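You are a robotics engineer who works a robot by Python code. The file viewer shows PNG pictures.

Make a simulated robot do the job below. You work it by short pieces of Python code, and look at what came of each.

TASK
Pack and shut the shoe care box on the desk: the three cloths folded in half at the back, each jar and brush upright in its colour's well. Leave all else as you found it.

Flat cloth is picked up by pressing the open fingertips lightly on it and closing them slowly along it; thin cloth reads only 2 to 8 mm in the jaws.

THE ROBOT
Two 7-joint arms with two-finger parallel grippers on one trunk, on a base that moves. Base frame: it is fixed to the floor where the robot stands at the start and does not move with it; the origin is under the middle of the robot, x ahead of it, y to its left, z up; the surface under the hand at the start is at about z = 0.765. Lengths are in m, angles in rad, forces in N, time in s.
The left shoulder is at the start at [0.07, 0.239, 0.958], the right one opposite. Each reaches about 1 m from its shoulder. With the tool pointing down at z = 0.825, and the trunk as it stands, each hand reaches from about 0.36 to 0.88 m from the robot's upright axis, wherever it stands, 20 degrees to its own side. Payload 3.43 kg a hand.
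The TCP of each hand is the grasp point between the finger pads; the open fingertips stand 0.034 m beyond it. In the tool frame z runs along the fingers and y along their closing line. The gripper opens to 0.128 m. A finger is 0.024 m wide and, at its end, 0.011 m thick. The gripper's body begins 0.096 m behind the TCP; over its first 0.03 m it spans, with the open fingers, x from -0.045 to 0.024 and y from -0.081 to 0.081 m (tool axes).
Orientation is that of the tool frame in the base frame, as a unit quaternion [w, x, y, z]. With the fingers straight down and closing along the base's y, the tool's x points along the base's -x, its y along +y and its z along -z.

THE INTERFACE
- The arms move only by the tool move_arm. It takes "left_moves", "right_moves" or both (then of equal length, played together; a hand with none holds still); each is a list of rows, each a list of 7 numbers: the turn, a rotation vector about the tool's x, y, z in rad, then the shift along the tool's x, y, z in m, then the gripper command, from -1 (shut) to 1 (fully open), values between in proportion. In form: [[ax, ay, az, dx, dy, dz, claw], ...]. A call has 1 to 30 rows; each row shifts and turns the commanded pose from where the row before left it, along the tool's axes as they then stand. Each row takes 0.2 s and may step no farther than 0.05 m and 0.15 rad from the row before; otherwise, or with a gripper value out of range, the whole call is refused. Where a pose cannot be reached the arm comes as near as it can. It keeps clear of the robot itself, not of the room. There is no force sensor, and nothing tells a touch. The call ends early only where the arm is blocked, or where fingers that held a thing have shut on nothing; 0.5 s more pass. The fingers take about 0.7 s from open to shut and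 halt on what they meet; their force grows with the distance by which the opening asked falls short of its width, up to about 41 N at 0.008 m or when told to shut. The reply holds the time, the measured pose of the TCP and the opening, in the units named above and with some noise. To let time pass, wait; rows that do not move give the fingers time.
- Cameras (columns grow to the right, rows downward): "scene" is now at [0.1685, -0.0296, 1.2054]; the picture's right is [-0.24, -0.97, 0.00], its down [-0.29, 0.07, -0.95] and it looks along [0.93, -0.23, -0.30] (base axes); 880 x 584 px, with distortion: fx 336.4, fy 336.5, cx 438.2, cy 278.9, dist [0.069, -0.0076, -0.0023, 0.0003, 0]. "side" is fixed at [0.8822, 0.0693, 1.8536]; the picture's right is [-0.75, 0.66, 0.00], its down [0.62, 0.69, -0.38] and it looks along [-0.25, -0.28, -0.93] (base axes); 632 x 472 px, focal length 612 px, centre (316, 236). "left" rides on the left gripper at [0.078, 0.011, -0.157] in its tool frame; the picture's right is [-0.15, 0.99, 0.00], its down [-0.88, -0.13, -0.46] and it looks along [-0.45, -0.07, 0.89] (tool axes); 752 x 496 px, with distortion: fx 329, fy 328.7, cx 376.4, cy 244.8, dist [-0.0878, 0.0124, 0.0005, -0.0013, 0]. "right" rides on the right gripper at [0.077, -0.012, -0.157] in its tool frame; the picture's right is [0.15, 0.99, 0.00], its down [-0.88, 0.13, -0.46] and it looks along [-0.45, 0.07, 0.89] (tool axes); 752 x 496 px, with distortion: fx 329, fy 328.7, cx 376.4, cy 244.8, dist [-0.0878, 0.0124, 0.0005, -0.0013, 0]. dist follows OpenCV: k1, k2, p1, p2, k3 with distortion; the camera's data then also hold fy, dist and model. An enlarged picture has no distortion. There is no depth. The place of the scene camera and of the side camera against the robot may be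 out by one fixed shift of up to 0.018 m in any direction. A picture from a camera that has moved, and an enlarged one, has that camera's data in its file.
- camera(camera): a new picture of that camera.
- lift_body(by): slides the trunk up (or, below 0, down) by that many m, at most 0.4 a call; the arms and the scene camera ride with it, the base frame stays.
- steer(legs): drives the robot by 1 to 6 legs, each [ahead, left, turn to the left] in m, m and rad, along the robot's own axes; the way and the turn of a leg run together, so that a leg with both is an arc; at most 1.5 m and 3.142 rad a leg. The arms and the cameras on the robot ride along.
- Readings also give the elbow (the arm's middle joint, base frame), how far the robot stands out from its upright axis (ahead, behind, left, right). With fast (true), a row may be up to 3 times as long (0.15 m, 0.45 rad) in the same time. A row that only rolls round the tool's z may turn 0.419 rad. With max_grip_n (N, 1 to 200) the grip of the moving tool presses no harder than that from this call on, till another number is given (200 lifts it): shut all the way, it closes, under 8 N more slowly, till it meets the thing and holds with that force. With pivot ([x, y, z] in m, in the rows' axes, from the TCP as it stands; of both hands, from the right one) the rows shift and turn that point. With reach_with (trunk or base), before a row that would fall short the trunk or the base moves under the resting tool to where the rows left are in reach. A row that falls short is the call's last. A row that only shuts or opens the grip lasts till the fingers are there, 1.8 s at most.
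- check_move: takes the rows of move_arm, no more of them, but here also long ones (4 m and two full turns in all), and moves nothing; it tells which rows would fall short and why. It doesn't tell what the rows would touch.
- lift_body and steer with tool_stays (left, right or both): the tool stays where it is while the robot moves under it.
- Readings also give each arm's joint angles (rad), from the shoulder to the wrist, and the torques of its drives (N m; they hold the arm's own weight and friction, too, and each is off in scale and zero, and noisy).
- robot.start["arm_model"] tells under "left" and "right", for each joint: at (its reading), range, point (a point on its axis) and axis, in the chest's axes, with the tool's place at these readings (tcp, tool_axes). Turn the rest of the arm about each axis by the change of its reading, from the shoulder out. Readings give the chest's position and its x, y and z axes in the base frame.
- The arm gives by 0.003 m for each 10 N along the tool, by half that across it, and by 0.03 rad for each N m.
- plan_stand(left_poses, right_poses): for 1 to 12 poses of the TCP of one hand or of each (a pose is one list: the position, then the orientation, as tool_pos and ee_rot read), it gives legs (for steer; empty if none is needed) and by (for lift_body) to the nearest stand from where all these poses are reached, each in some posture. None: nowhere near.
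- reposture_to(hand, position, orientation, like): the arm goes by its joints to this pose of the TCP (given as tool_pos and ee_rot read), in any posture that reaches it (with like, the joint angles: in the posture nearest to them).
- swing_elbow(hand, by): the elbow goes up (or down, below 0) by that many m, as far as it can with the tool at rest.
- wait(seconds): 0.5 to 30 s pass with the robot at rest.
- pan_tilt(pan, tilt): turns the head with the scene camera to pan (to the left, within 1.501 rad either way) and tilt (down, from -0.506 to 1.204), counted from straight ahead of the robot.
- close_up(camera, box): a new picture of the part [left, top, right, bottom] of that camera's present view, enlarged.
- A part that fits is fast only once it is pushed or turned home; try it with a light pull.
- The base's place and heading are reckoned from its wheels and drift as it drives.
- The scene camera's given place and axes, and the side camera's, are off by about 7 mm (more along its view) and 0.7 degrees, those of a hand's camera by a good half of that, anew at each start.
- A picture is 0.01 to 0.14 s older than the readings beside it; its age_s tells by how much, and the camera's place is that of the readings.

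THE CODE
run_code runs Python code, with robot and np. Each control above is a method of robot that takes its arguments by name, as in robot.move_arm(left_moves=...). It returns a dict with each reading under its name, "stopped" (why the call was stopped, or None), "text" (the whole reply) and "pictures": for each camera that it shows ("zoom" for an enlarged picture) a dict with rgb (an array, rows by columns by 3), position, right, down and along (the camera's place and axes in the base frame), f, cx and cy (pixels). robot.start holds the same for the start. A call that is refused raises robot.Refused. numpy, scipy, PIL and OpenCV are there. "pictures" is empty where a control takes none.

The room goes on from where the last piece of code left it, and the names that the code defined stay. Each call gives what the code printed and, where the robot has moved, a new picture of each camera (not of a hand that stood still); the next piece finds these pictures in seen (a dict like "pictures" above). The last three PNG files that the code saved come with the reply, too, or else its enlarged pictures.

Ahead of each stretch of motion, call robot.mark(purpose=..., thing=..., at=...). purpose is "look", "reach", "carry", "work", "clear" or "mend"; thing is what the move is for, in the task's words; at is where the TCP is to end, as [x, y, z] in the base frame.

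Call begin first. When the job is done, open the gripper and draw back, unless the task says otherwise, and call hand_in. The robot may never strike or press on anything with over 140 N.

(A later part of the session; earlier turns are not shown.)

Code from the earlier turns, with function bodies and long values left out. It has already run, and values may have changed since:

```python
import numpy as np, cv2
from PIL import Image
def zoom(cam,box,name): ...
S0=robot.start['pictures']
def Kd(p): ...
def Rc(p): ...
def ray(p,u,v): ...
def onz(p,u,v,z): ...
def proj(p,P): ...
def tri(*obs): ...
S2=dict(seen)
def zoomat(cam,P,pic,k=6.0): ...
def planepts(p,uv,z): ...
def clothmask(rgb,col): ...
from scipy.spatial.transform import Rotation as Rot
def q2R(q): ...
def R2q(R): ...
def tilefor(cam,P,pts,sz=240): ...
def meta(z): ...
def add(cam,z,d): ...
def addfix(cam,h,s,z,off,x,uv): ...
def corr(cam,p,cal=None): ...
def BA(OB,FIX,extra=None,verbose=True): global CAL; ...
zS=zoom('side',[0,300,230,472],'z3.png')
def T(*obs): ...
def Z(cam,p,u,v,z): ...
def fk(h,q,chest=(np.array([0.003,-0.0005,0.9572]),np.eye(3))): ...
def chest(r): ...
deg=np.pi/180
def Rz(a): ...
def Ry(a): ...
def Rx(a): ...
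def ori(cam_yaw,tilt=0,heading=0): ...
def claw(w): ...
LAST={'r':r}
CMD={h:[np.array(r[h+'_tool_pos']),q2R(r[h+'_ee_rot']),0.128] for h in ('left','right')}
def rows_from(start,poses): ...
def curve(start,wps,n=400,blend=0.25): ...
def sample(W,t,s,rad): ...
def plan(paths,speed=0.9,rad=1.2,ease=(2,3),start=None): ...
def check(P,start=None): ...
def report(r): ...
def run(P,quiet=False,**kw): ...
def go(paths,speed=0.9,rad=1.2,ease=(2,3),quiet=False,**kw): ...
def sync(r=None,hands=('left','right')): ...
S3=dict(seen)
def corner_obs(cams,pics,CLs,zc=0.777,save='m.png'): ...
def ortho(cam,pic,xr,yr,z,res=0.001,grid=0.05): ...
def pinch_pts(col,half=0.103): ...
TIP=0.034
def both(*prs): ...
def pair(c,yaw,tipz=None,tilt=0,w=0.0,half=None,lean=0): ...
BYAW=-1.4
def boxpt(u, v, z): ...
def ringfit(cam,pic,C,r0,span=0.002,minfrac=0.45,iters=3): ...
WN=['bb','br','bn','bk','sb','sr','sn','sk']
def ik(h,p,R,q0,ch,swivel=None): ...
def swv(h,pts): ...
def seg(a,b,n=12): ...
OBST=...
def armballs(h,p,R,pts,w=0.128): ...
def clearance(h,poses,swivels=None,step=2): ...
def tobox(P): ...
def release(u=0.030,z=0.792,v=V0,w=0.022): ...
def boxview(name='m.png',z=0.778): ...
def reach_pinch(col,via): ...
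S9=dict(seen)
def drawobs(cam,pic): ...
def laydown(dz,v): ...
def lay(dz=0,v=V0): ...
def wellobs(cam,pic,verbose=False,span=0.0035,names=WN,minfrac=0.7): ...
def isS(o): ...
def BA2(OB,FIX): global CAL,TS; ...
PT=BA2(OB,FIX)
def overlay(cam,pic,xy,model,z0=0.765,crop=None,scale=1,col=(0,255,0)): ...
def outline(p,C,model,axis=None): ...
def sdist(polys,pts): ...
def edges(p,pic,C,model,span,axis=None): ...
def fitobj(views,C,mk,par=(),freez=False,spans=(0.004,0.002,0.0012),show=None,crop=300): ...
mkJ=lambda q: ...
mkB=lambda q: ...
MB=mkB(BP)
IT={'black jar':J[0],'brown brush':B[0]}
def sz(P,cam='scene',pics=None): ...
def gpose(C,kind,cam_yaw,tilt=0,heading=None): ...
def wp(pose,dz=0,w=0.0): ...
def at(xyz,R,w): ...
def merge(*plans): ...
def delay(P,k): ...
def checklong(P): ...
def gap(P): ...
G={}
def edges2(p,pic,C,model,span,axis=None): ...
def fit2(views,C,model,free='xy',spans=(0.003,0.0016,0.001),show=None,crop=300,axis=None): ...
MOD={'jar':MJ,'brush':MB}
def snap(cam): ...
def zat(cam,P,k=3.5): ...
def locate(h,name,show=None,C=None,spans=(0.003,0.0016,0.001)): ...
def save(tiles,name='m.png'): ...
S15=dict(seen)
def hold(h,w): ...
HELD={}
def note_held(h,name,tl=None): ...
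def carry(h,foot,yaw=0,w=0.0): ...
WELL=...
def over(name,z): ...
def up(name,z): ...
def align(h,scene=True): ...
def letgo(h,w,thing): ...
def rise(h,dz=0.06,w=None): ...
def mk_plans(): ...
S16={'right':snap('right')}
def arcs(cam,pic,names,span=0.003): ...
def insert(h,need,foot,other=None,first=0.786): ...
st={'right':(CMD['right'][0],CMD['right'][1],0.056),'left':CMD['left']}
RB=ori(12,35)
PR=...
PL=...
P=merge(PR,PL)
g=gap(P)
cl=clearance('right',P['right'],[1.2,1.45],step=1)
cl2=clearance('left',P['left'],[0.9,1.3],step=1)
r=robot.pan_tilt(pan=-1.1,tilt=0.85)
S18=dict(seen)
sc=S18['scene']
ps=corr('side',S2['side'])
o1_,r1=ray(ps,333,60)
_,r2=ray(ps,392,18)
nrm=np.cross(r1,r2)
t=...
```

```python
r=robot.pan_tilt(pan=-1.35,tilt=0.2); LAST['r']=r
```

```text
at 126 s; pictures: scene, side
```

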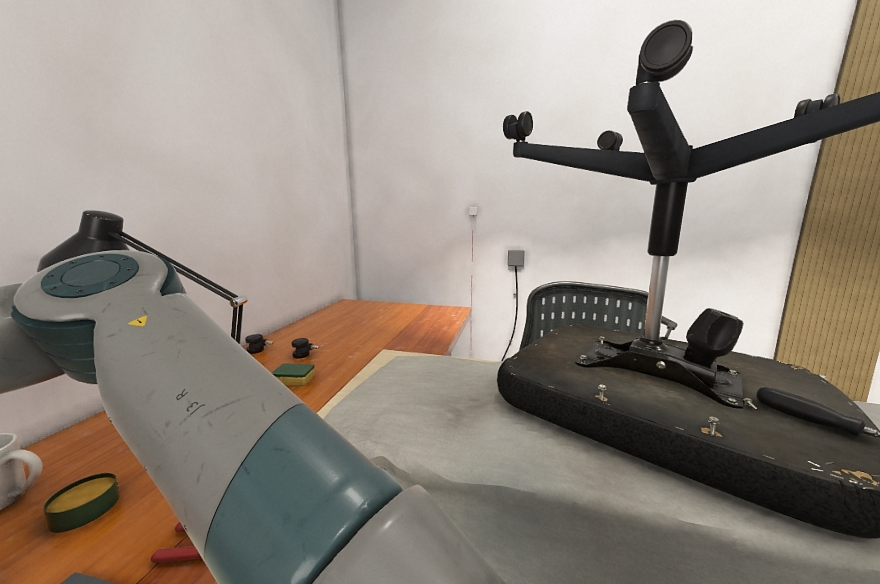

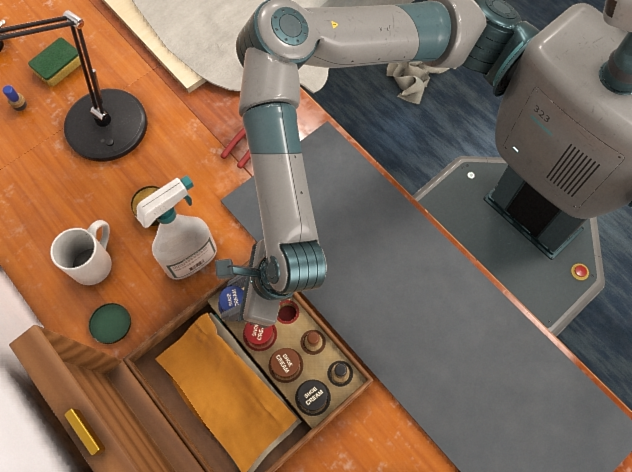

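```python
S19=dict(seen); sc=S19['scene']; pc=corr('scene',sc)
col=Z('scene',sc,652,345,0.90); print('column foot',col, 'seat',[Z('scene',sc,*uv,0.79)[:2] for uv in [(503,397),(620,447),(879,540)]])
def atdist(uv,D):
    o,rr=ray(pc,*uv); return o+rr*D/np.linalg.norm(rr[:2])
D=np.linalg.norm((col-pc['position'])[:2]); hub=atdist((672,170),D); print('hub',hub,D)
tips=[]
for uv,far in (((645,97),False),((517,148),True),((879,112),False)):
    o,rr=ray(pc,*uv); ts=np.linspace(0.3,1.6,400); X=o+ts[:,None]*rr; d=np.linalg.norm(X[:,:2]-hub[:2],axis=1); k=np.nonzero(d<0.32)[0]
    X_=X[k[-1] if far else k[0]] if len(k) else X[d.argmin()]; print('leg tip',X_, 'alt',X[k[0]] if len(k) else None); tips.append(X_)
    if len(k): tips.append(X[k[0]])
OBST['chair']=[(seg(col,hub,12),0.04)]+[(seg(hub,t_,8),0.04) for t_ in tips]+[(np.array([[x,y,0.83] for x in np.linspace(-0.3,0.13,10) for y in np.linspace(-0.80,-1.2,8)]),0.05),(seg(col+[0.1,0,0],col+[-0.15,0.1,0.03],5),0.06)]
OBST['table']=[(np.array([[x,y,0.77] for x in np.linspace(-0.3,0.5,16) for y in np.linspace(-0.62,-1.1,10)]),0.05)]
DY=-0.21
def clearanceB(h,poses,sws,dy):
    r0=LAST['r']; r1=dict(r0); r1['chest position']=list(np.array(r0['chest position'])+[0,dy,0]); LAST['r']=r1
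    try: return clearance(h,poses,sws,1)
    finally: LAST['r']=r0
G['blue brush']=gpose(IT['blue brush'],'brush',10,38)
pre=at([0.56,-0.52,0.90],ori(-5,35),0.042)
st={'right':(CMD['right'][0],CMD['right'][1],0.056),'left':CMD['left']}
PR=plan({'right':[rise('right',0.065,0.056),at([0.60,-0.27,0.92],ori(-30,30),0.05),pre]},speed=0.8,start=st)
print('retreat',clearance('right',PR['right'],[1.1,1.3,1.6],1)[0])
for f in (0.33,0.66,1.0): print('drive',clearanceB('right',[(pre[0]+[0,DY*f,0],pre[1],pre[2])],[1.1,1.3,1.6],DY*f)[0])
stB={'right':(pre[0]+[0,DY,0],pre[1],pre[2])}
PB=plan({'right':[at([0.60,-0.93,0.90],ori(6,38),0.042),wp(G['blue brush'],0.058,0.042),wp(G['blue brush'],0,0.042)]},speed=0.8,start=stB)
print('reach',clearanceB('right',PB['right'],[1.1,1.3,1.6],DY))
```

```text
column foot [-0.1769 -1.0533  0.9   ] seat [array([ 0.1588, -0.9273]), array([-0.0539, -0.8087]), array([-0.319 , -0.7061])]
hub [-0.1705 -1.0556  1.2956] 0.9215957580428892
leg tip [-0.0226 -0.7733  1.3696] alt [-0.0226 -0.7733  1.3696]
leg tip [ 0.1506 -1.0536  1.3599] alt None
leg tip [-0.2533 -0.7467  1.3195] alt [-0.2533 -0.7467  1.3195]
retreat {1.1: {'spray': 0.062, 'chair': 0.145, 'table': 0.087}, 1.3: {'spray': 0.062, 'chair': 0.128, 'table': 0.087}, 1.6: {'spray': 0.062, 'chair': 0.1, 'table': 0.087}}
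drive {1.1: {'chair': 0.125, 'table': 0.068}, 1.3: {'chair': 0.11, 'table': 0.068}, 1.6: {'chair': 0.085, 'table': 0.068}}
drive {1.1: {'lamp': 0.127, 'chair': 0.107, 'table': 0.069}, 1.3: {'lamp': 0.127, 'chair': 0.095, 'table': 0.069}, 1.6: {'lamp': 0.127, 'chair': 0.073, 'table': 0.069}}
drive {1.1: {'lamp': 0.113, 'chair': 0.089, 'table': 0.07}, 1.3: {'lamp': 0.113, 'chair': 0.079, 'table': 0.07}, 1.6: {'lamp': 0.113, 'chair': 0.061, 'table': 0.07}}
reach ({1.1: {'lamp': 0.06, 'chair': 0.052, 'table': 0.071}, 1.3: {'lamp': 0.06, 'chair': 0.043, 'table': 0.071}, 1.6: {'lamp': 0.06, 'chair': 0.032, 'table': 0.071}}, array([-1.1519,  2.0537,  1.0279,  1.0636, -1.1308,  0.8707, -0.3274]))
at 126 s; pictures: none, as the robot has not moved
```

```python
OBST['chair'][-2]=(np.array([[x,y-0.45*(x-0.13),0.825] for x in np.linspace(-0.3,0.12,10) for y in np.linspace(-0.96,-1.3,8)]),0.05)
PL=plan({'left':[carry('left',up('red brush',0.845)),carry('left',[0.84,0.37,0.86],-4),carry('left',[0.70,0.09,0.865],-16)]},speed=0.75)
P=merge(PR,PL); t=checklong(P); g=gap(P); print(t,min(g)); assert t=='every row is in reach' and min(g)>0.1
robot.mark(purpose='look',thing='shoe care box',at=list(CMD['right'][0]))
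robot.pan_tilt(pan=-0.05,tilt=0.5)
letgo('right',0.056,'blue jar')
robot.mark(purpose='carry',thing='red brush; right hand heads for the blue brush',at=list(carry('left',over('red brush',0.773),-16)[0]))
r=run(P)
```

```text
every row is in reach 0.359
left [0.6853 0.0913 0.9299] err mm [-0.1  1.2  0.4] rot [ 0.0022 -0.0005  0.0034] w 0.0209 elbow [0.414, 0.408, 1.185] 
   q [2.283, 0.63, -2.035, 2.183, -1.936, 1.178, 1.614] tau [24.9, -3.09, 6.36, -4.67, -0.52, 0.14, -0.06]
right [ 0.5595 -0.5202  0.9006] err mm [-0.5 -0.2  0.6] rot [0.0015 0.0046 0.0018] w 0.0436 elbow [0.176, -0.725, 0.988] 
   q [2.349, 1.515, -1.922, 2.269, -1.679, 1.424, 0.846] tau [10.16, -15.25, 8.83, -1.79, -0.43, -0.48, -0.05]
stopped None t 132.7 chest [0.0623, -0.0609, 0.958] base [0.059, -0.0618, 0.004]
at 133 s; pictures: scene, right, left, side
```

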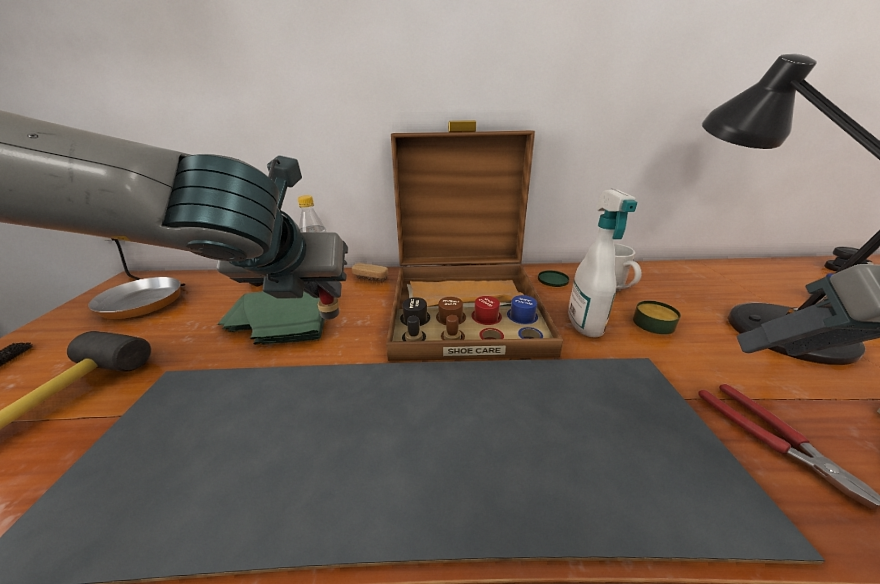

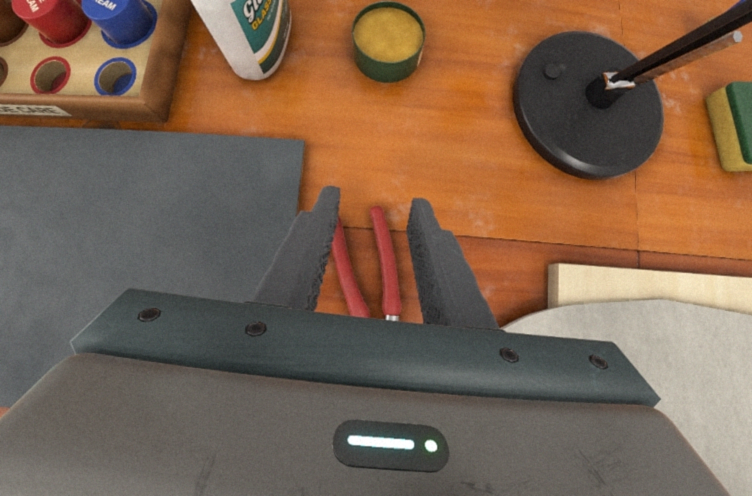

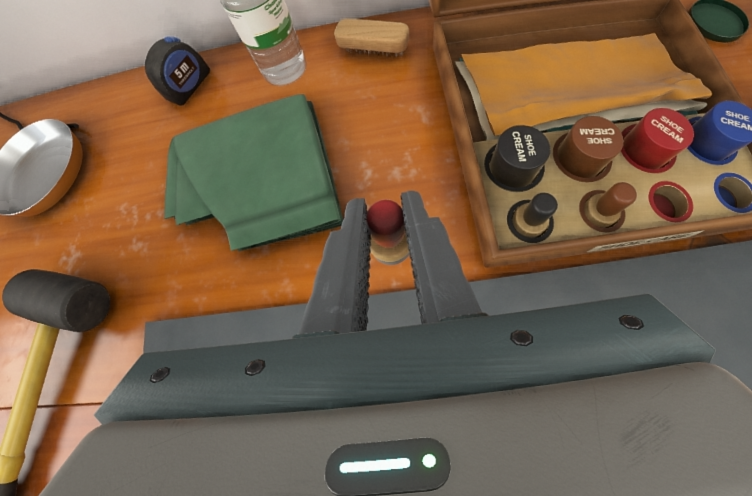

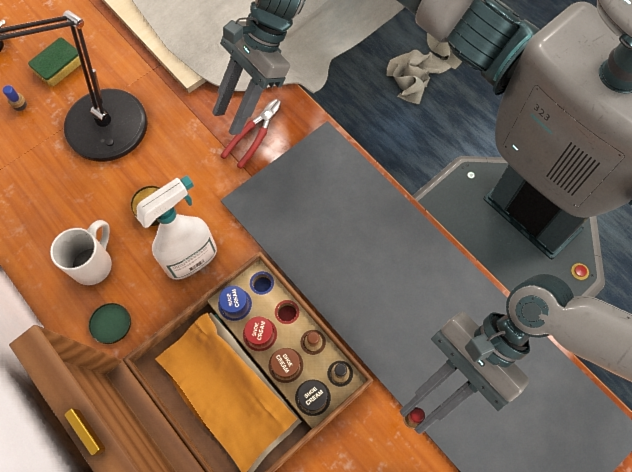

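```python
S20=dict(seen)
tabA=zoomat('scene',[1.03,-0.158,1.11],corr('scene',S20['scene']),5); lidA=robot.close_up(camera='scene',box=[330,110,600,290])['pictures']['zoom']
robot.mark(purpose='reach',thing='blue brush',at=list(G['blue brush'][0]))
r=robot.swing_elbow(hand='right',by=0.08); LAST['r']=r; print(r['stopped'],r['right_elbow'],r['right_joint angles'])
assert r['right_elbow'][2]>1.03
r=robot.steer(legs=[[0.0,DY,0.0]]); LAST['r']=r
old={h:list(CMD[h]) for h in CMD}; print(r['stopped'],r['robot x, y, heading'])
for h in CMD: print(h,np.array(r[h+'_tool_pos'])-old[h][0],Rot.from_matrix(q2R(r[h+'_ee_rot'])@old[h][1].T).as_rotvec(),r[h+'_elbow'])
```

```text
None [0.171, -0.725, 1.002] [2.806, 1.492, -2.403, 2.267, -1.669, 1.381, 0.852]
Traceback (most recent call last):
  File "code80", line 6, in <module>
    assert r['right_elbow'][2]>1.03
           ^^^^^^^^^^^^^^^^^^^^^^^^
AssertionError
at 134 s; pictures: scene, side, 388_zoom.png, 389_zoom.png
```

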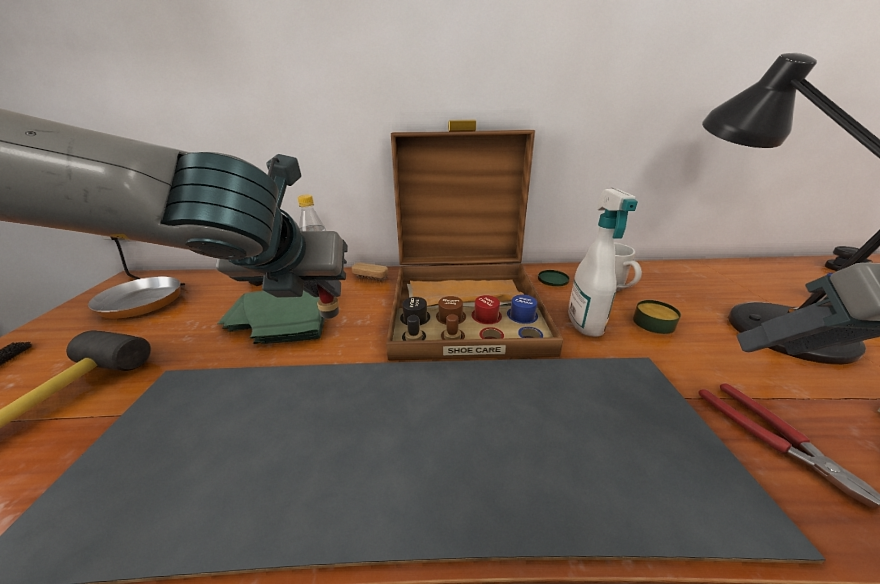

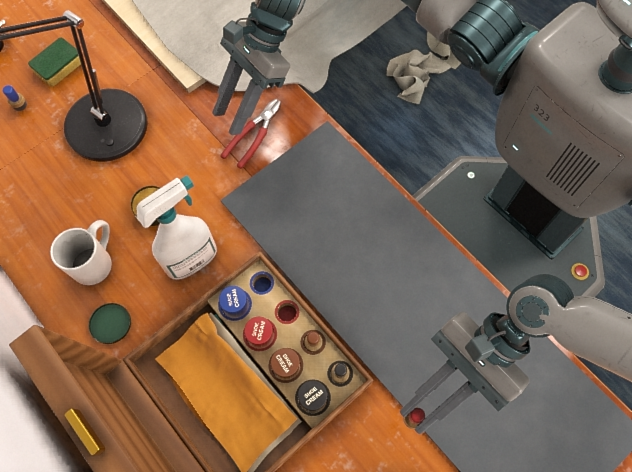

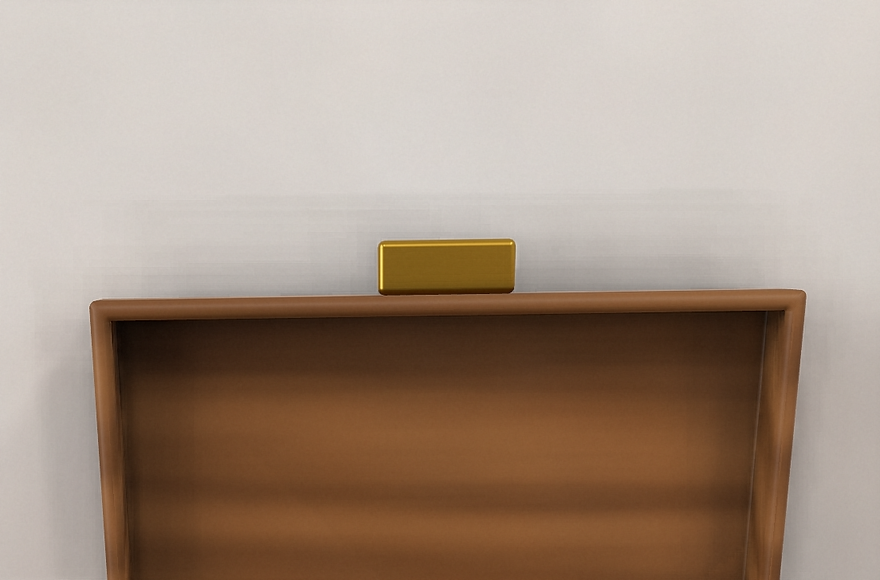

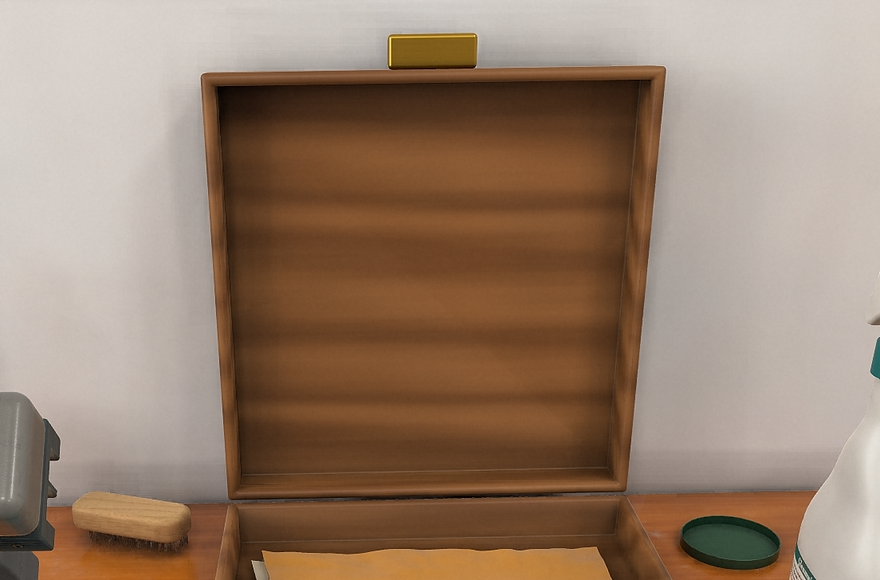

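```python
r=robot.lift_body(by=0.08,tool_stays='both'); LAST['r']=r; report(r)
assert r['right_elbow'][2]>1.03
r=robot.steer(legs=[[0.0,DY,0.0]]); LAST['r']=r
old={h:list(CMD[h]) for h in CMD}; print(r['stopped'],r['robot x, y, heading'])
for h in CMD: print(h,np.array(r[h+'_tool_pos'])-old[h][0],Rot.from_matrix(q2R(r[h+'_ee_rot'])@old[h][1].T).as_rotvec(),r[h+'_elbow'])
```

```text
left [0.6855 0.0909 0.9299] err mm [0.1 0.8 0.4] rot [ 0.0004 -0.0005  0.0026] w 0.0209 elbow [0.446, 0.404, 1.223] 
   q [2.145, 0.616, -2.096, 2.244, -2.152, 1.183, 1.766] tau [25.04, -2.79, 6.24, -3.21, -0.67, 0.39, 0.11]
right [ 0.5599 -0.5201  0.9   ] err mm [-0.1 -0.1  0. ] rot [0.0015 0.0046 0.0018] w 0.0436 elbow [0.161, -0.728, 1.043] 
   q [2.777, 1.574, -2.576, 2.332, -1.862, 1.278, 0.888] tau [9.47, -19.19, 8.95, -0.2, -0.6, -0.55, -0.1]
stopped None t 136.2 chest [0.0625, -0.061, 1.0371] base [0.059, -0.0618, 0.004]
None [0.058, -0.2718, 0.002]
left [-0.0009 -0.2062  0.0002] [-0.0002 -0.0005 -0.0063] [0.444, 0.198, 1.2221]
right [-0.0012 -0.2071  0.0008] [0.0015 0.0046 0.0018] [0.16, -0.936, 1.044]
at 139 s; pictures: scene, right, left, side
```

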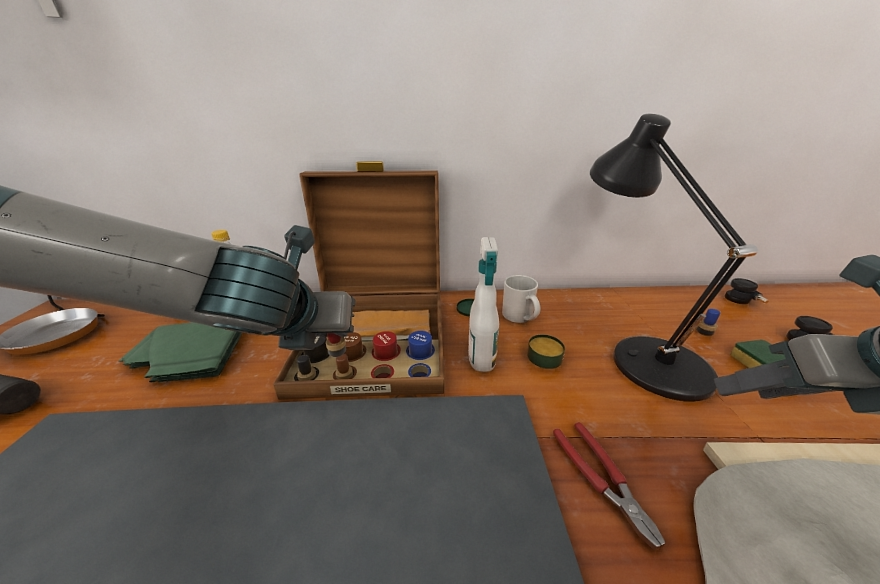

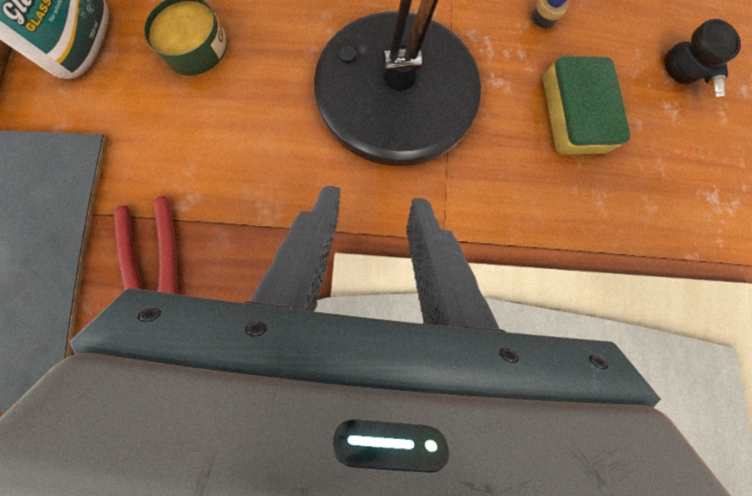

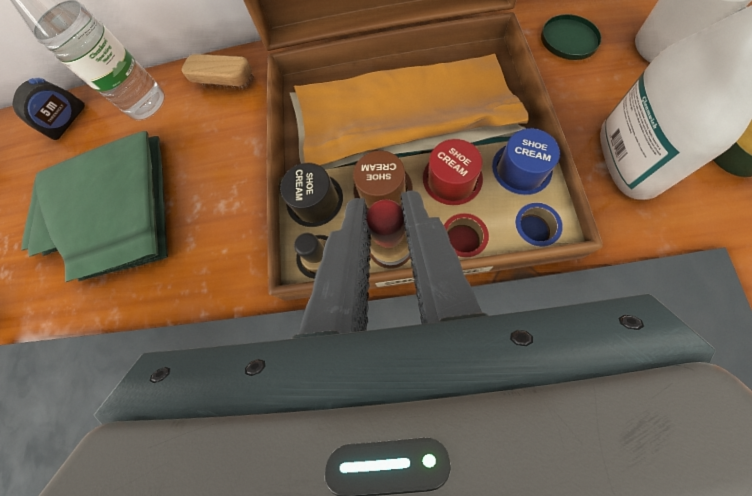

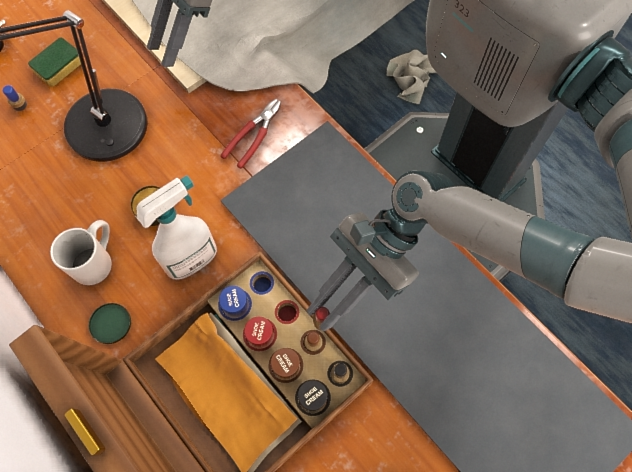

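```python
sync(); S21=dict(seen)
tabB=zoomat('scene',[1.03,-0.158,1.11],corr('scene',S21['scene']),5); lidB=robot.close_up(camera='scene',box=[240,150,510,330])['pictures']['zoom']
zl=zat('left',PT['sr'],1.8); d=arcs('left',zl,['sr','sb','br','bb','bk'],span=0.005); print('left',d)
zs=zat('scene',PT['sr'],5); print('scene',arcs('scene',zs,['sr','sb','br','bb'],span=0.005))
tl=[]; zb_=zat('scene',IT['blue brush']+[0,0,0.03],6); zb2_=zat('right',IT['blue brush']+[0,0,0.01],4)
print(fit2([('scene',zb_)],IT['blue brush'],MB,show=tl,spans=(0.005,0.003,0.0016))[0],fit2([('right',zb2_)],IT['blue brush'],MB,show=tl,spans=(0.005,0.003,0.0016))[0],IT['blue brush']); save(tl)
PL=plan({'left':[carry('left',over('red brush',0.86),-16),carry('left',over('red brush',0.796),-16)]},speed=0.55,rad=0.6)
PR=plan({'right':[at([0.61,-0.925,0.90],ori(6,38),0.042),wp(G['blue brush'],0.058,0.042),wp(G['blue brush'],0,0.042)]},speed=0.75)
P=merge(PL,PR); t=checklong(P); cl=clearance('right',P['right'],[1.4,1.6,1.8],step=1); print(len(PR['right']),t,cl, swv('right',fk('right',r['right_joint angles'],chest(r))[2]))
```

```text
left (array([-0.0015,  0.0011,  0.    ]), 685, 0.1)
scene (array([-0.0001,  0.0008,  0.    ]), 516, 0.2)
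[ 0.8407 -0.9106  0.765 ] [ 0.8409 -0.911   0.765 ] [ 0.8425 -0.9128  0.765 ]
15 every row is in reach ({1.4: {'lamp': 0.059, 'chair': 0.117, 'table': 0.072}, 1.6: {'lamp': 0.059, 'chair': 0.115, 'table': 0.072}, 1.8: {'lamp': 0.059, 'chair': 0.071, 'table': 0.072}}, array([ 1.3196,  1.0661, -1.1528,  0.9812, -1.5718,  1.0336, -0.3434])) 1.6900627217228763
at 139 s; pictures: scene, side, m.png
```

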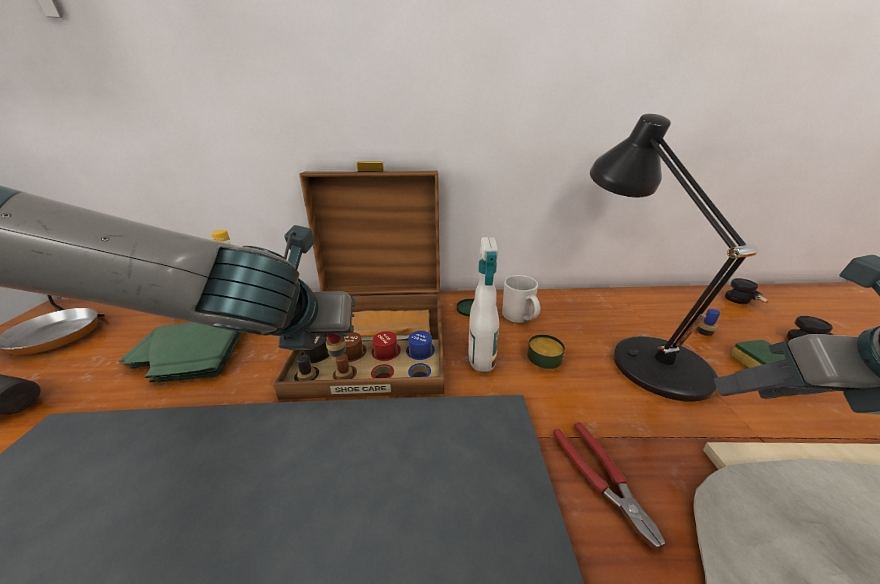

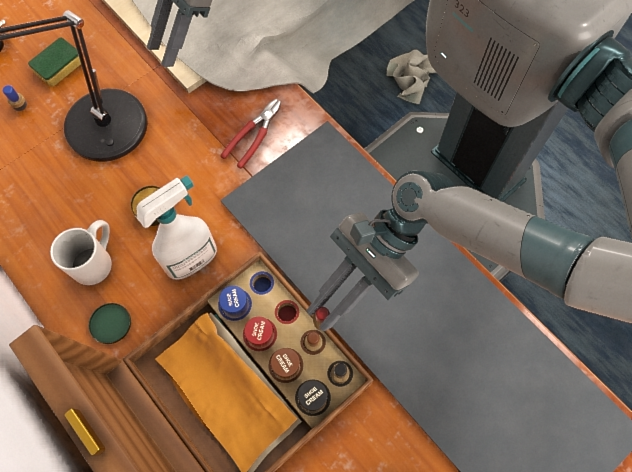

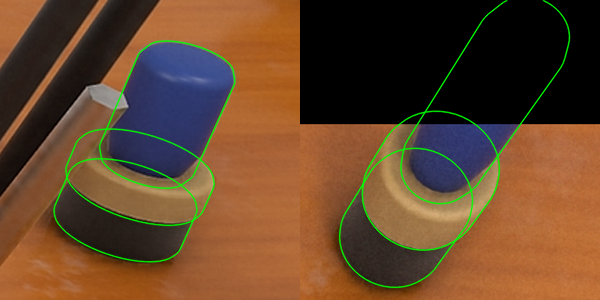

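```python
DRIFT=np.array([-0.0013,0.0011,0])
for n in WN: PT[n]=PT[n]+DRIFT
IT['blue brush']=np.array([0.841,-0.911,0.765]); G['blue brush']=gpose(IT['blue brush'],'brush',10,38)
def align(h):
    H_=HELD[h]; name=H_['name']; M=MOD[name.split()[1]]; tl=[]; W=PT[WELL[name]]
    z=zat(h,W,2.0); p=corr(h,z); R=Rc(p); foot=p['position']+R.T@H_['foot_cam']; A=R.T@H_['axis_cam']
    C,_,e=fit2([(h,z)],foot,M,axis=A,show=tl,spans=(0.0016,0.001),crop=400)
    d=arcs(h,z,[n for n in WN if np.linalg.norm(PT[n]-W)<0.1]); need=(W+d[0]-foot)*[1,1,0]
    print(name,'foot',foot,'slip mm',np.round(1000*(C-foot),1)[:2],e,'lean',A[:2,2],'rings',d,'need mm',np.round(1000*need,1)[:2])
    zs=zat('scene',W,6); dS=arcs('scene',zs,[n for n in WN if np.linalg.norm(PT[n]-W)<0.08]); Cs,_,e=fit2([('scene',zs)],foot,M,show=tl,crop=400)
    print('  head camera: need mm',np.round(1000*(W+dS[0]-Cs),1)[:2],e,dS[1:])
    save(tl); return need,C-foot,foot
PL=plan({'left':[carry('left',over('red brush',0.86),-16),carry('left',over('red brush',0.796),-16)]},speed=0.55,rad=0.6)
PR=plan({'right':[at([0.61,-0.925,0.90],ori(6,38),0.042),wp(G['blue brush'],0.058,0.042),wp(G['blue brush'],0,0.042)]},speed=0.75)
P=merge(PL,PR); t=checklong(P); assert t=='every row is in reach'
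robot.mark(purpose='carry',thing='red brush; right hand reaches for the blue brush',at=list(carry('left',over('red brush',0.773),-16)[0]))
r=run(P)
need,slip,foot=align('left')
tl=[]; a2=locate('right','blue brush',tl); save(tl,'m2.png')
```

```text
left [ 0.7074 -0.1862  0.8603] err mm [ 0.2  0.1 -0.2] rot [0.0015 0.0013 0.0052] w 0.0208 elbow [0.505, 0.121, 1.182] 
   q [1.977, 0.421, -2.1, 2.129, -2.274, 1.216, 1.909] tau [28.49, -0.81, 6.48, -2.97, -0.47, 0.48, 0.15]
right [ 0.8296 -0.9131  0.8312] err mm [0.9 0.1 0. ] rot [-0.0016 -0.0014 -0.0036] w 0.0436 elbow [0.354, -0.871, 1.074] 
   q [1.798, 1.079, -2.053, 1.026, -1.091, 0.752, -0.394] tau [22.73, -5.13, 9.06, -1.3, 0.11, -0.7, -0.17]
stopped None t 142.0 chest [0.0629, -0.2697, 1.0373] base [0.058, -0.2718, 0.002]
red brush foot [ 0.7222 -0.1864  0.7949] slip mm [0.1 0.1] (0.19, 73) lean [-0.0011 -0.0036] rings (array([-0.0002, -0.0003,  0.    ]), 648, 0.1) need mm [-0.7 -0.3]
  head camera: need mm [-0.2 -0.2] (0.15, 87) (255, 0.19)
blue brush at [ 0.8417 -0.9117  0.765 ] vs plan (tool x,y mm) [0.5 0.8] (0.12, 118)
at 142 s; pictures: scene, right, left, side, m.png, m2.png
```

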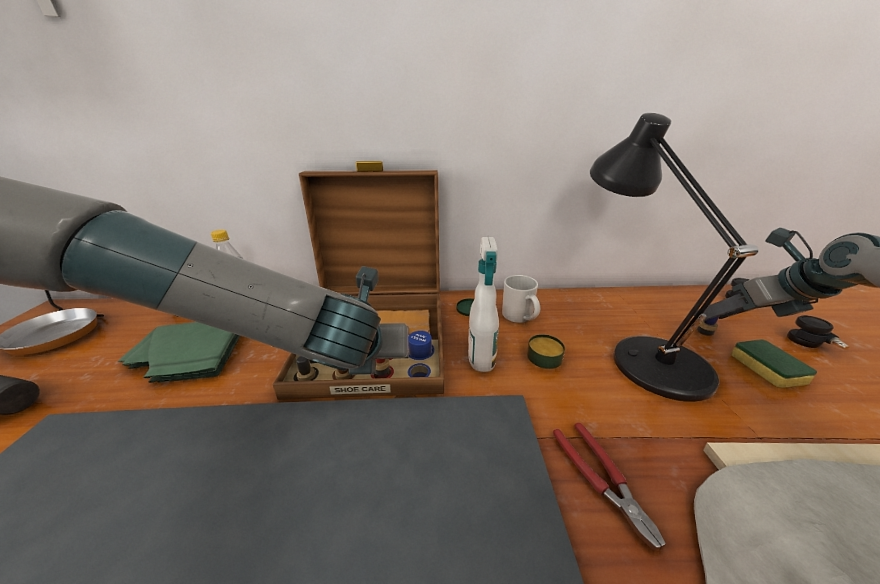

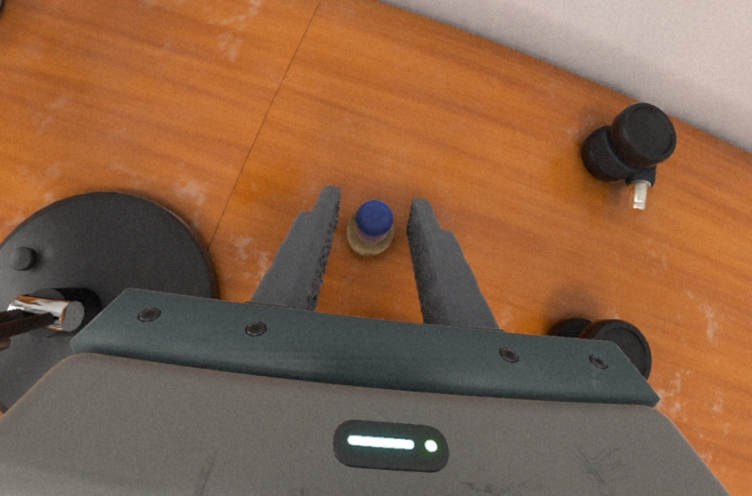

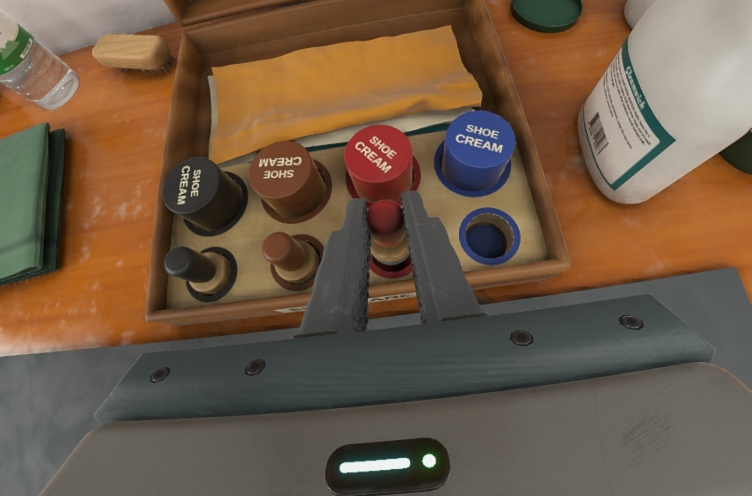

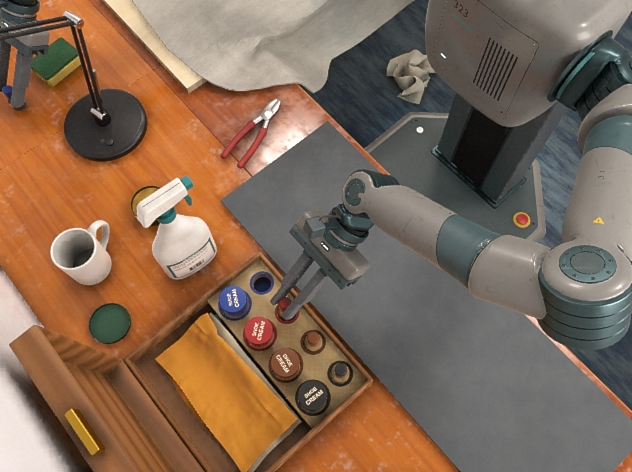

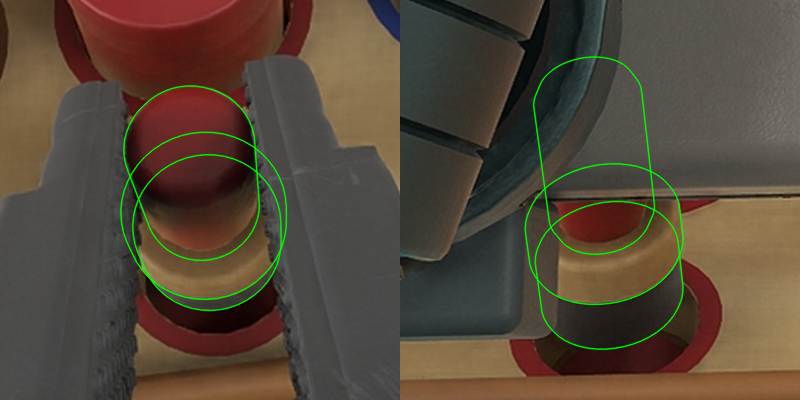

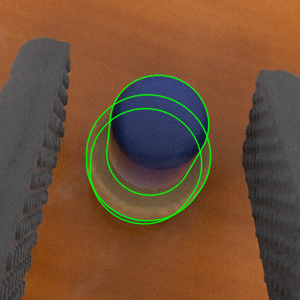

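```python
IT['blue brush']=a2
r=insert('left',np.array([-0.0006,-0.0003,0]),foot,other='right')
need2,slip2,foot2=align('left')
tl=[]; note_held('right','blue brush',tl); save(tl,'m2.png')
```

```text
lag mm 0.5
lag mm 0.3
left [ 0.7065 -0.1871  0.8384] err mm [-0.1 -0.5  0.1] rot [0.0015 0.0013 0.0052] w 0.0208 elbow [0.512, 0.118, 1.164] 
   q [1.93, 0.414, -2.107, 2.128, -2.325, 1.23, 1.934] tau [28.57, -0.6, 6.43, -2.43, -0.53, 0.39, 0.04]
right [ 0.8293 -0.9134  0.8312] err mm [ 0.6 -0.2  0. ] rot [-0.0016 -0.0014 -0.0036] w 0.0209 elbow [0.354, -0.871, 1.074] 
   q [1.796, 1.079, -2.049, 1.025, -1.089, 0.754, -0.396] tau [22.38, -6.11, 9.39, -2.36, 0.26, -0.66, -0.11]
stopped None t 144.8 chest [0.0628, -0.2697, 1.0373] base [0.058, -0.2718, 0.002]
red brush foot [ 0.7212 -0.1872  0.7733] slip mm [0.2 0.3] (0.29, 82) lean [-0.0017 -0.0037] rings (array([-0.0002, -0.0004,  0.    ]), 741, 0.1) need mm [0.3 0.4]
  head camera: need mm [2.2 0.5] (0.52, 63) (152, 0.1)
blue brush moved by [ 0.4 -0.3  0. ] (0.22, 93)
at 145 s; pictures: scene, right, left, side, m.png, m2.png
```

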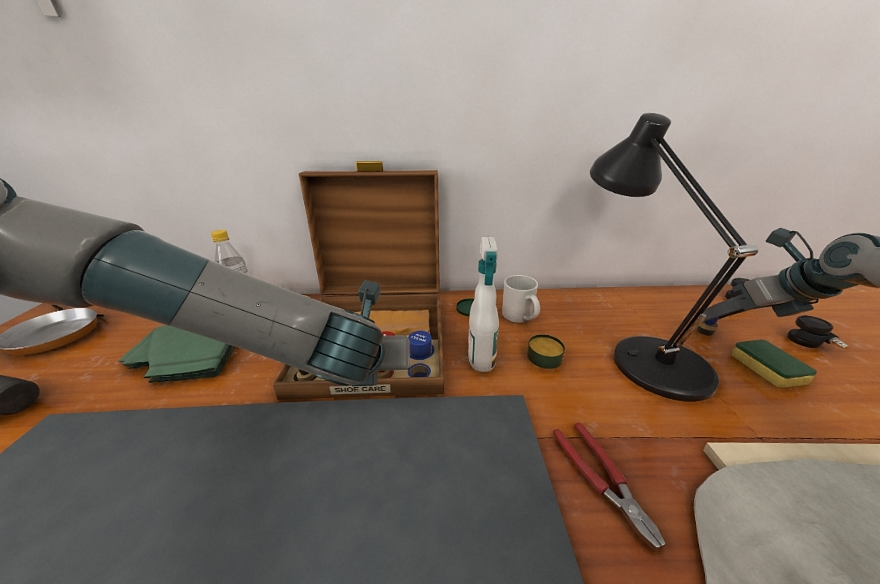

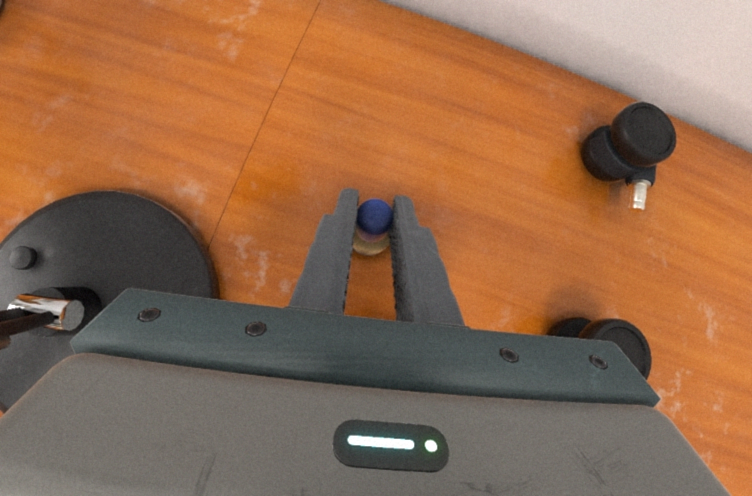

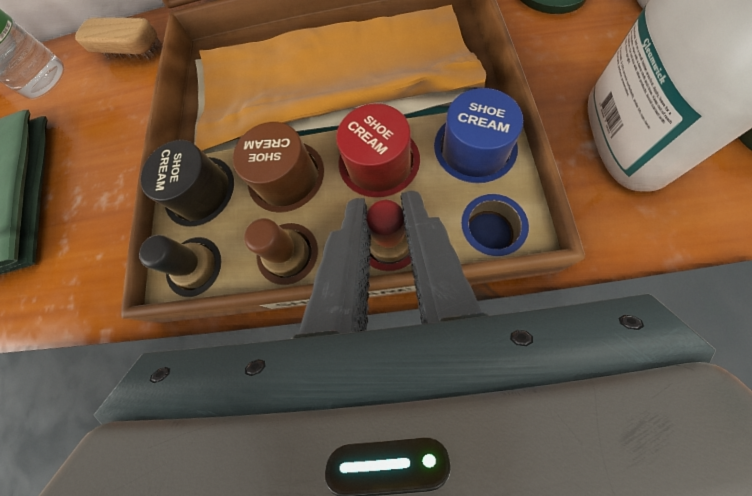

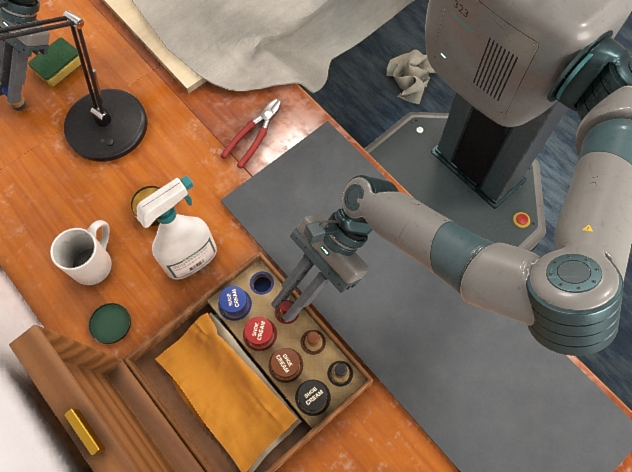

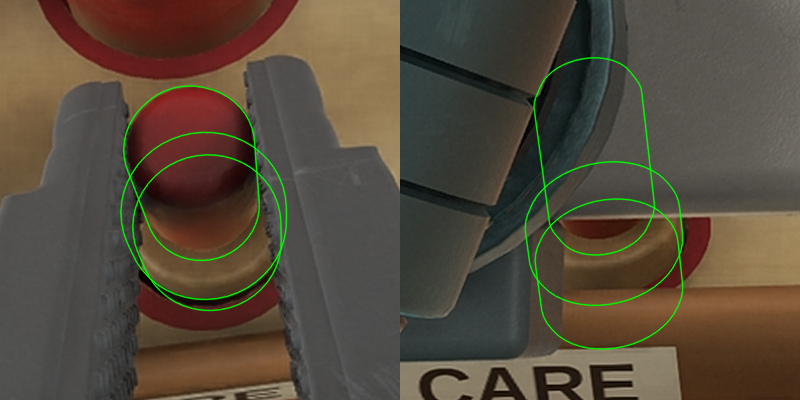

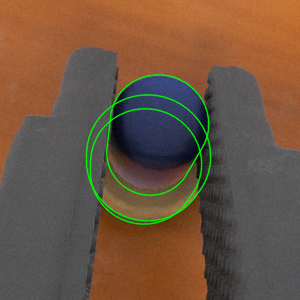

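```python
Image.fromarray(tabB['rgb']).save('z1.png'); Image.fromarray(lidB['rgb']).save('z2.png')
zT=zoom('side',[20,370,156,472],'z3.png')
```

```text
at 145 s; pictures: z1.png, z2.png, z3.png
```

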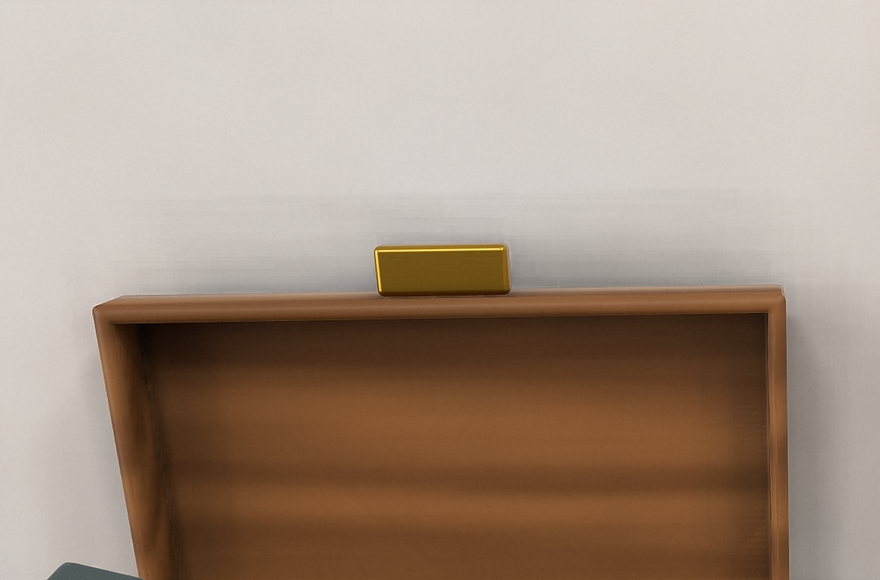

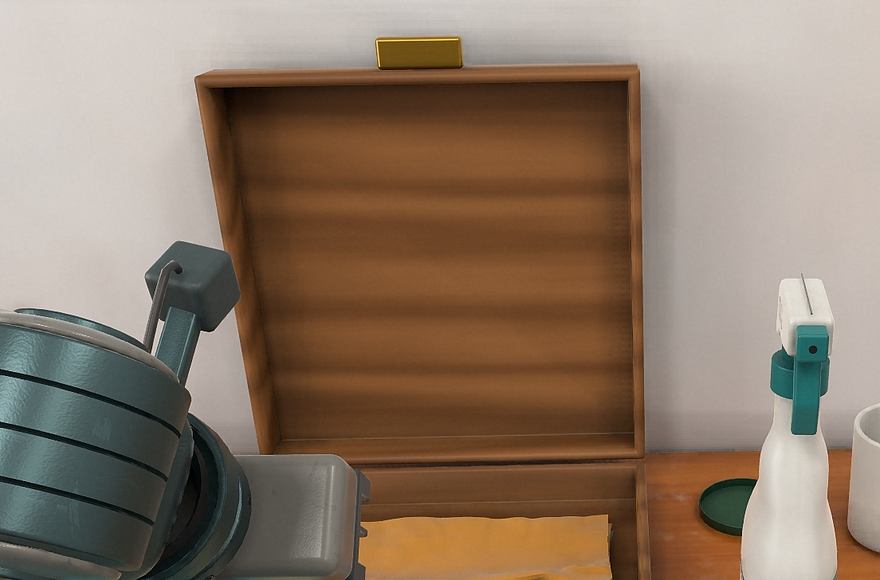

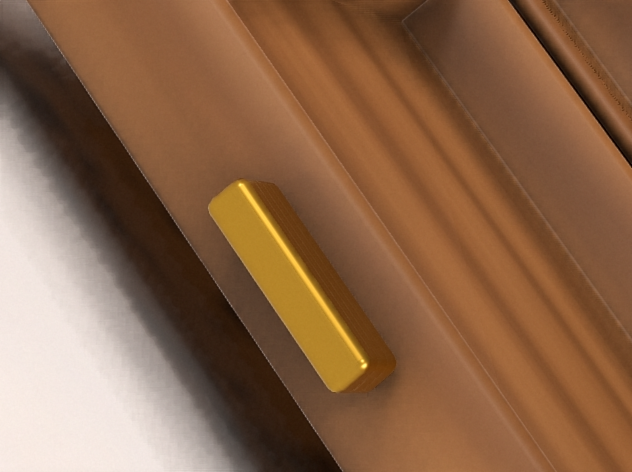

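```python
def shifted(p,d): q=dict(p); q['position']=np.array(p['position'])+d; return q
DS=np.array([-0.0005,0.001,0])
A_=shifted(tabA,DS); LA=shifted(lidA,DS); ST=shifted(zT,DS); SS=shifted(zS,DS)
O=np.array([0.817,-0.1545,0])+np.array([0.0012,0.0006,0])+DRIFT
def tobox(P): return np.r_[(Rz(-BYAW*deg)@(np.array(P)-O))[:2],P[2]]
def frombox(u,v,z): return np.r_[(O+Rz(BYAW*deg)@np.array([u,v,0]))[:2],z]
F={'tab top front right':[('scene',A_,516,240),('scene',tabB,506,246),('side',ST,243,177)],
   'tab top front left':[('scene',A_,377,242),('scene',tabB,373,249),('side',ST,371,367)],
   'tab foot front right':[('scene',A_,514,292),('scene',tabB,508,295),('side',ST,274,181)],
   'tab foot front left':[('scene',A_,380,295),('scene',tabB,378,297),('side',ST,399,366)],
   'lid rim top right':[('scene',A_,806,290),('scene',tabB,786,294),('side',SS,105,69)],
   'lid rim top left':[('scene',A_,89,302),('scene',tabB,92,306)],
   'lid rim foot right':[('scene',LA,626,490),('scene',lidB,645,458),('side',SS,333,163)],
   'box rim back right':[('scene',LA,626,496),('scene',lidB,645,461),('side',SS,340,160)]}
for k,v in F.items(): X,e=T(*v); print(k,tobox(X),e)
print('tab top back',tobox(Z('side',ST,205,206,1.127)),tobox(Z('side',ST,334,396,1.127)),'lid back',tobox(Z('side',ST,27,0,1.103)),tobox(Z('side',ST,343,471,1.103)))
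print('front top corners',tobox(PT['topFR']+DRIFT),tobox(PT['topFL']+DRIFT),[tobox(PT[n]+DRIFT)[0] for n in('lab1','lab2','lab3','lab4')])
```

```text
tab top front right [ 0.2132 -0.03    1.128 ] [0.0003, 0.001, 0.0012]
tab top front left [0.2136 0.0296 1.1279] [0.0005, 0.0009, 0.0006]
tab foot front right [ 0.2121 -0.0299  1.1073] [0.0003, 0.0003, 0.0002]
tab foot front left [0.2126 0.0288 1.1071] [0.0002, 0.0001, 0.0003]
lid rim top right [ 0.1961 -0.1534  1.1076] [0.0006, 0.0027, 0.0032]
lid rim top left [0.2032 0.1546 1.1071] [0.0, 0.0]
lid rim foot right [ 0.1775 -0.1547  0.8052] [0.0007, 0.0011, 0.0011]
box rim back right [ 0.1736 -0.1542  0.8032] [0.0006, 0.0018, 0.0013]
tab top back [ 0.2242 -0.0292  1.127 ] [0.2241 0.0297 1.127 ] lid back [ 0.2377 -0.1135  1.103 ] [0.2377 0.0398 1.103 ]
front top corners [-0.129  -0.1521  0.8043] [-0.1266  0.1546  0.8044] [np.float64(-0.12919308265822743), np.float64(-0.12924006468311056), np.float64(-0.12956926838036711), np.float64(-0.1292512583703596)]
at 145 s; pictures: none, as the robot has not moved
```

```python
HU,HZ=0.174,0.805; RHO,TT=0.3195,0.017; DP=0.007
def tabpose(ang,tilt,w,back=0.0,v=0.0):
    a=ang*deg; er=np.array([-np.cos(a),np.sin(a)]); et=np.array([np.sin(a),np.cos(a)])
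    u,z=np.array([HU,HZ])+RHO*er+TT*et; R=ori(BYAW,tilt)
    return (frombox(u,v,z)-(TIP-DP+back)*R[:,2],R,w)
st={'left':(CMD['left'][0],CMD['left'][1],0.034),'right':CMD['right']}
PL=plan({'left':[rise('left',0.07,0.034),tabpose(95,62,0.084,0.06)]},speed=0.8,start=st)
PR=plan({'right':[carry('right',up('blue brush',0.845)),carry('right',[0.60,-0.925,0.855],-4),carry('right',[0.55,-0.72,0.86],-6),carry('right',[0.61,-0.30,0.86],0),carry('right',over('blue brush',0.845),0),carry('right',over('blue brush',0.796),0)]},speed=0.88,rad=1.0)
P=merge(PL,PR); t=checklong(P); g=gap(P); cl=clearance('right',P['right'],[1.4,1.7],step=1); print(len(PL['left']),len(PR['right']),t,g,cl[0])
for te in (62,55,48):
    arc=[tabpose(95,62,0.084,0.06),tabpose(95,62,0.084)]+[tabpose(a,te+(62-te)*a/95,0) for a in np.linspace(95,0,12)[1:]]
    print(te,check({'left':[PL['left'][i] for i in (2,5,8)]+arc}))
```

```text
13 28 right hand would fall short: row 16, 17, 18 (row 16: joint 4 at its end (1 is at the shoulder); short by 0.01 m and 0.0 rad; another posture of the arm reaches the last pose; with reach_with the robot looks for a place from which the rows are in reach) [0.359, 0.359, 0.359, 0.359, 0.359, 0.359, 0.359, 0.359, 0.359, 0.359, 0.359, 0.359, 0.359, 0.359, 0.359, 0.359, 0.359, 0.359, 0.335, 0.301, 0.269, 0.237, 0.207, 0.181, 0.159, 0.152, 0.168, 0.177] {1.4: {'spray': 0.063, 'lamp': 0.056, 'chair': 0.132, 'table': 0.086}, 1.7: {'spray': 0.063, 'lamp': 0.056, 'chair': 0.112, 'table': 0.086}}
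62 every row is in reach
55 every row is in reach
48 every row is in reach
at 145 s; pictures: scene, side
```

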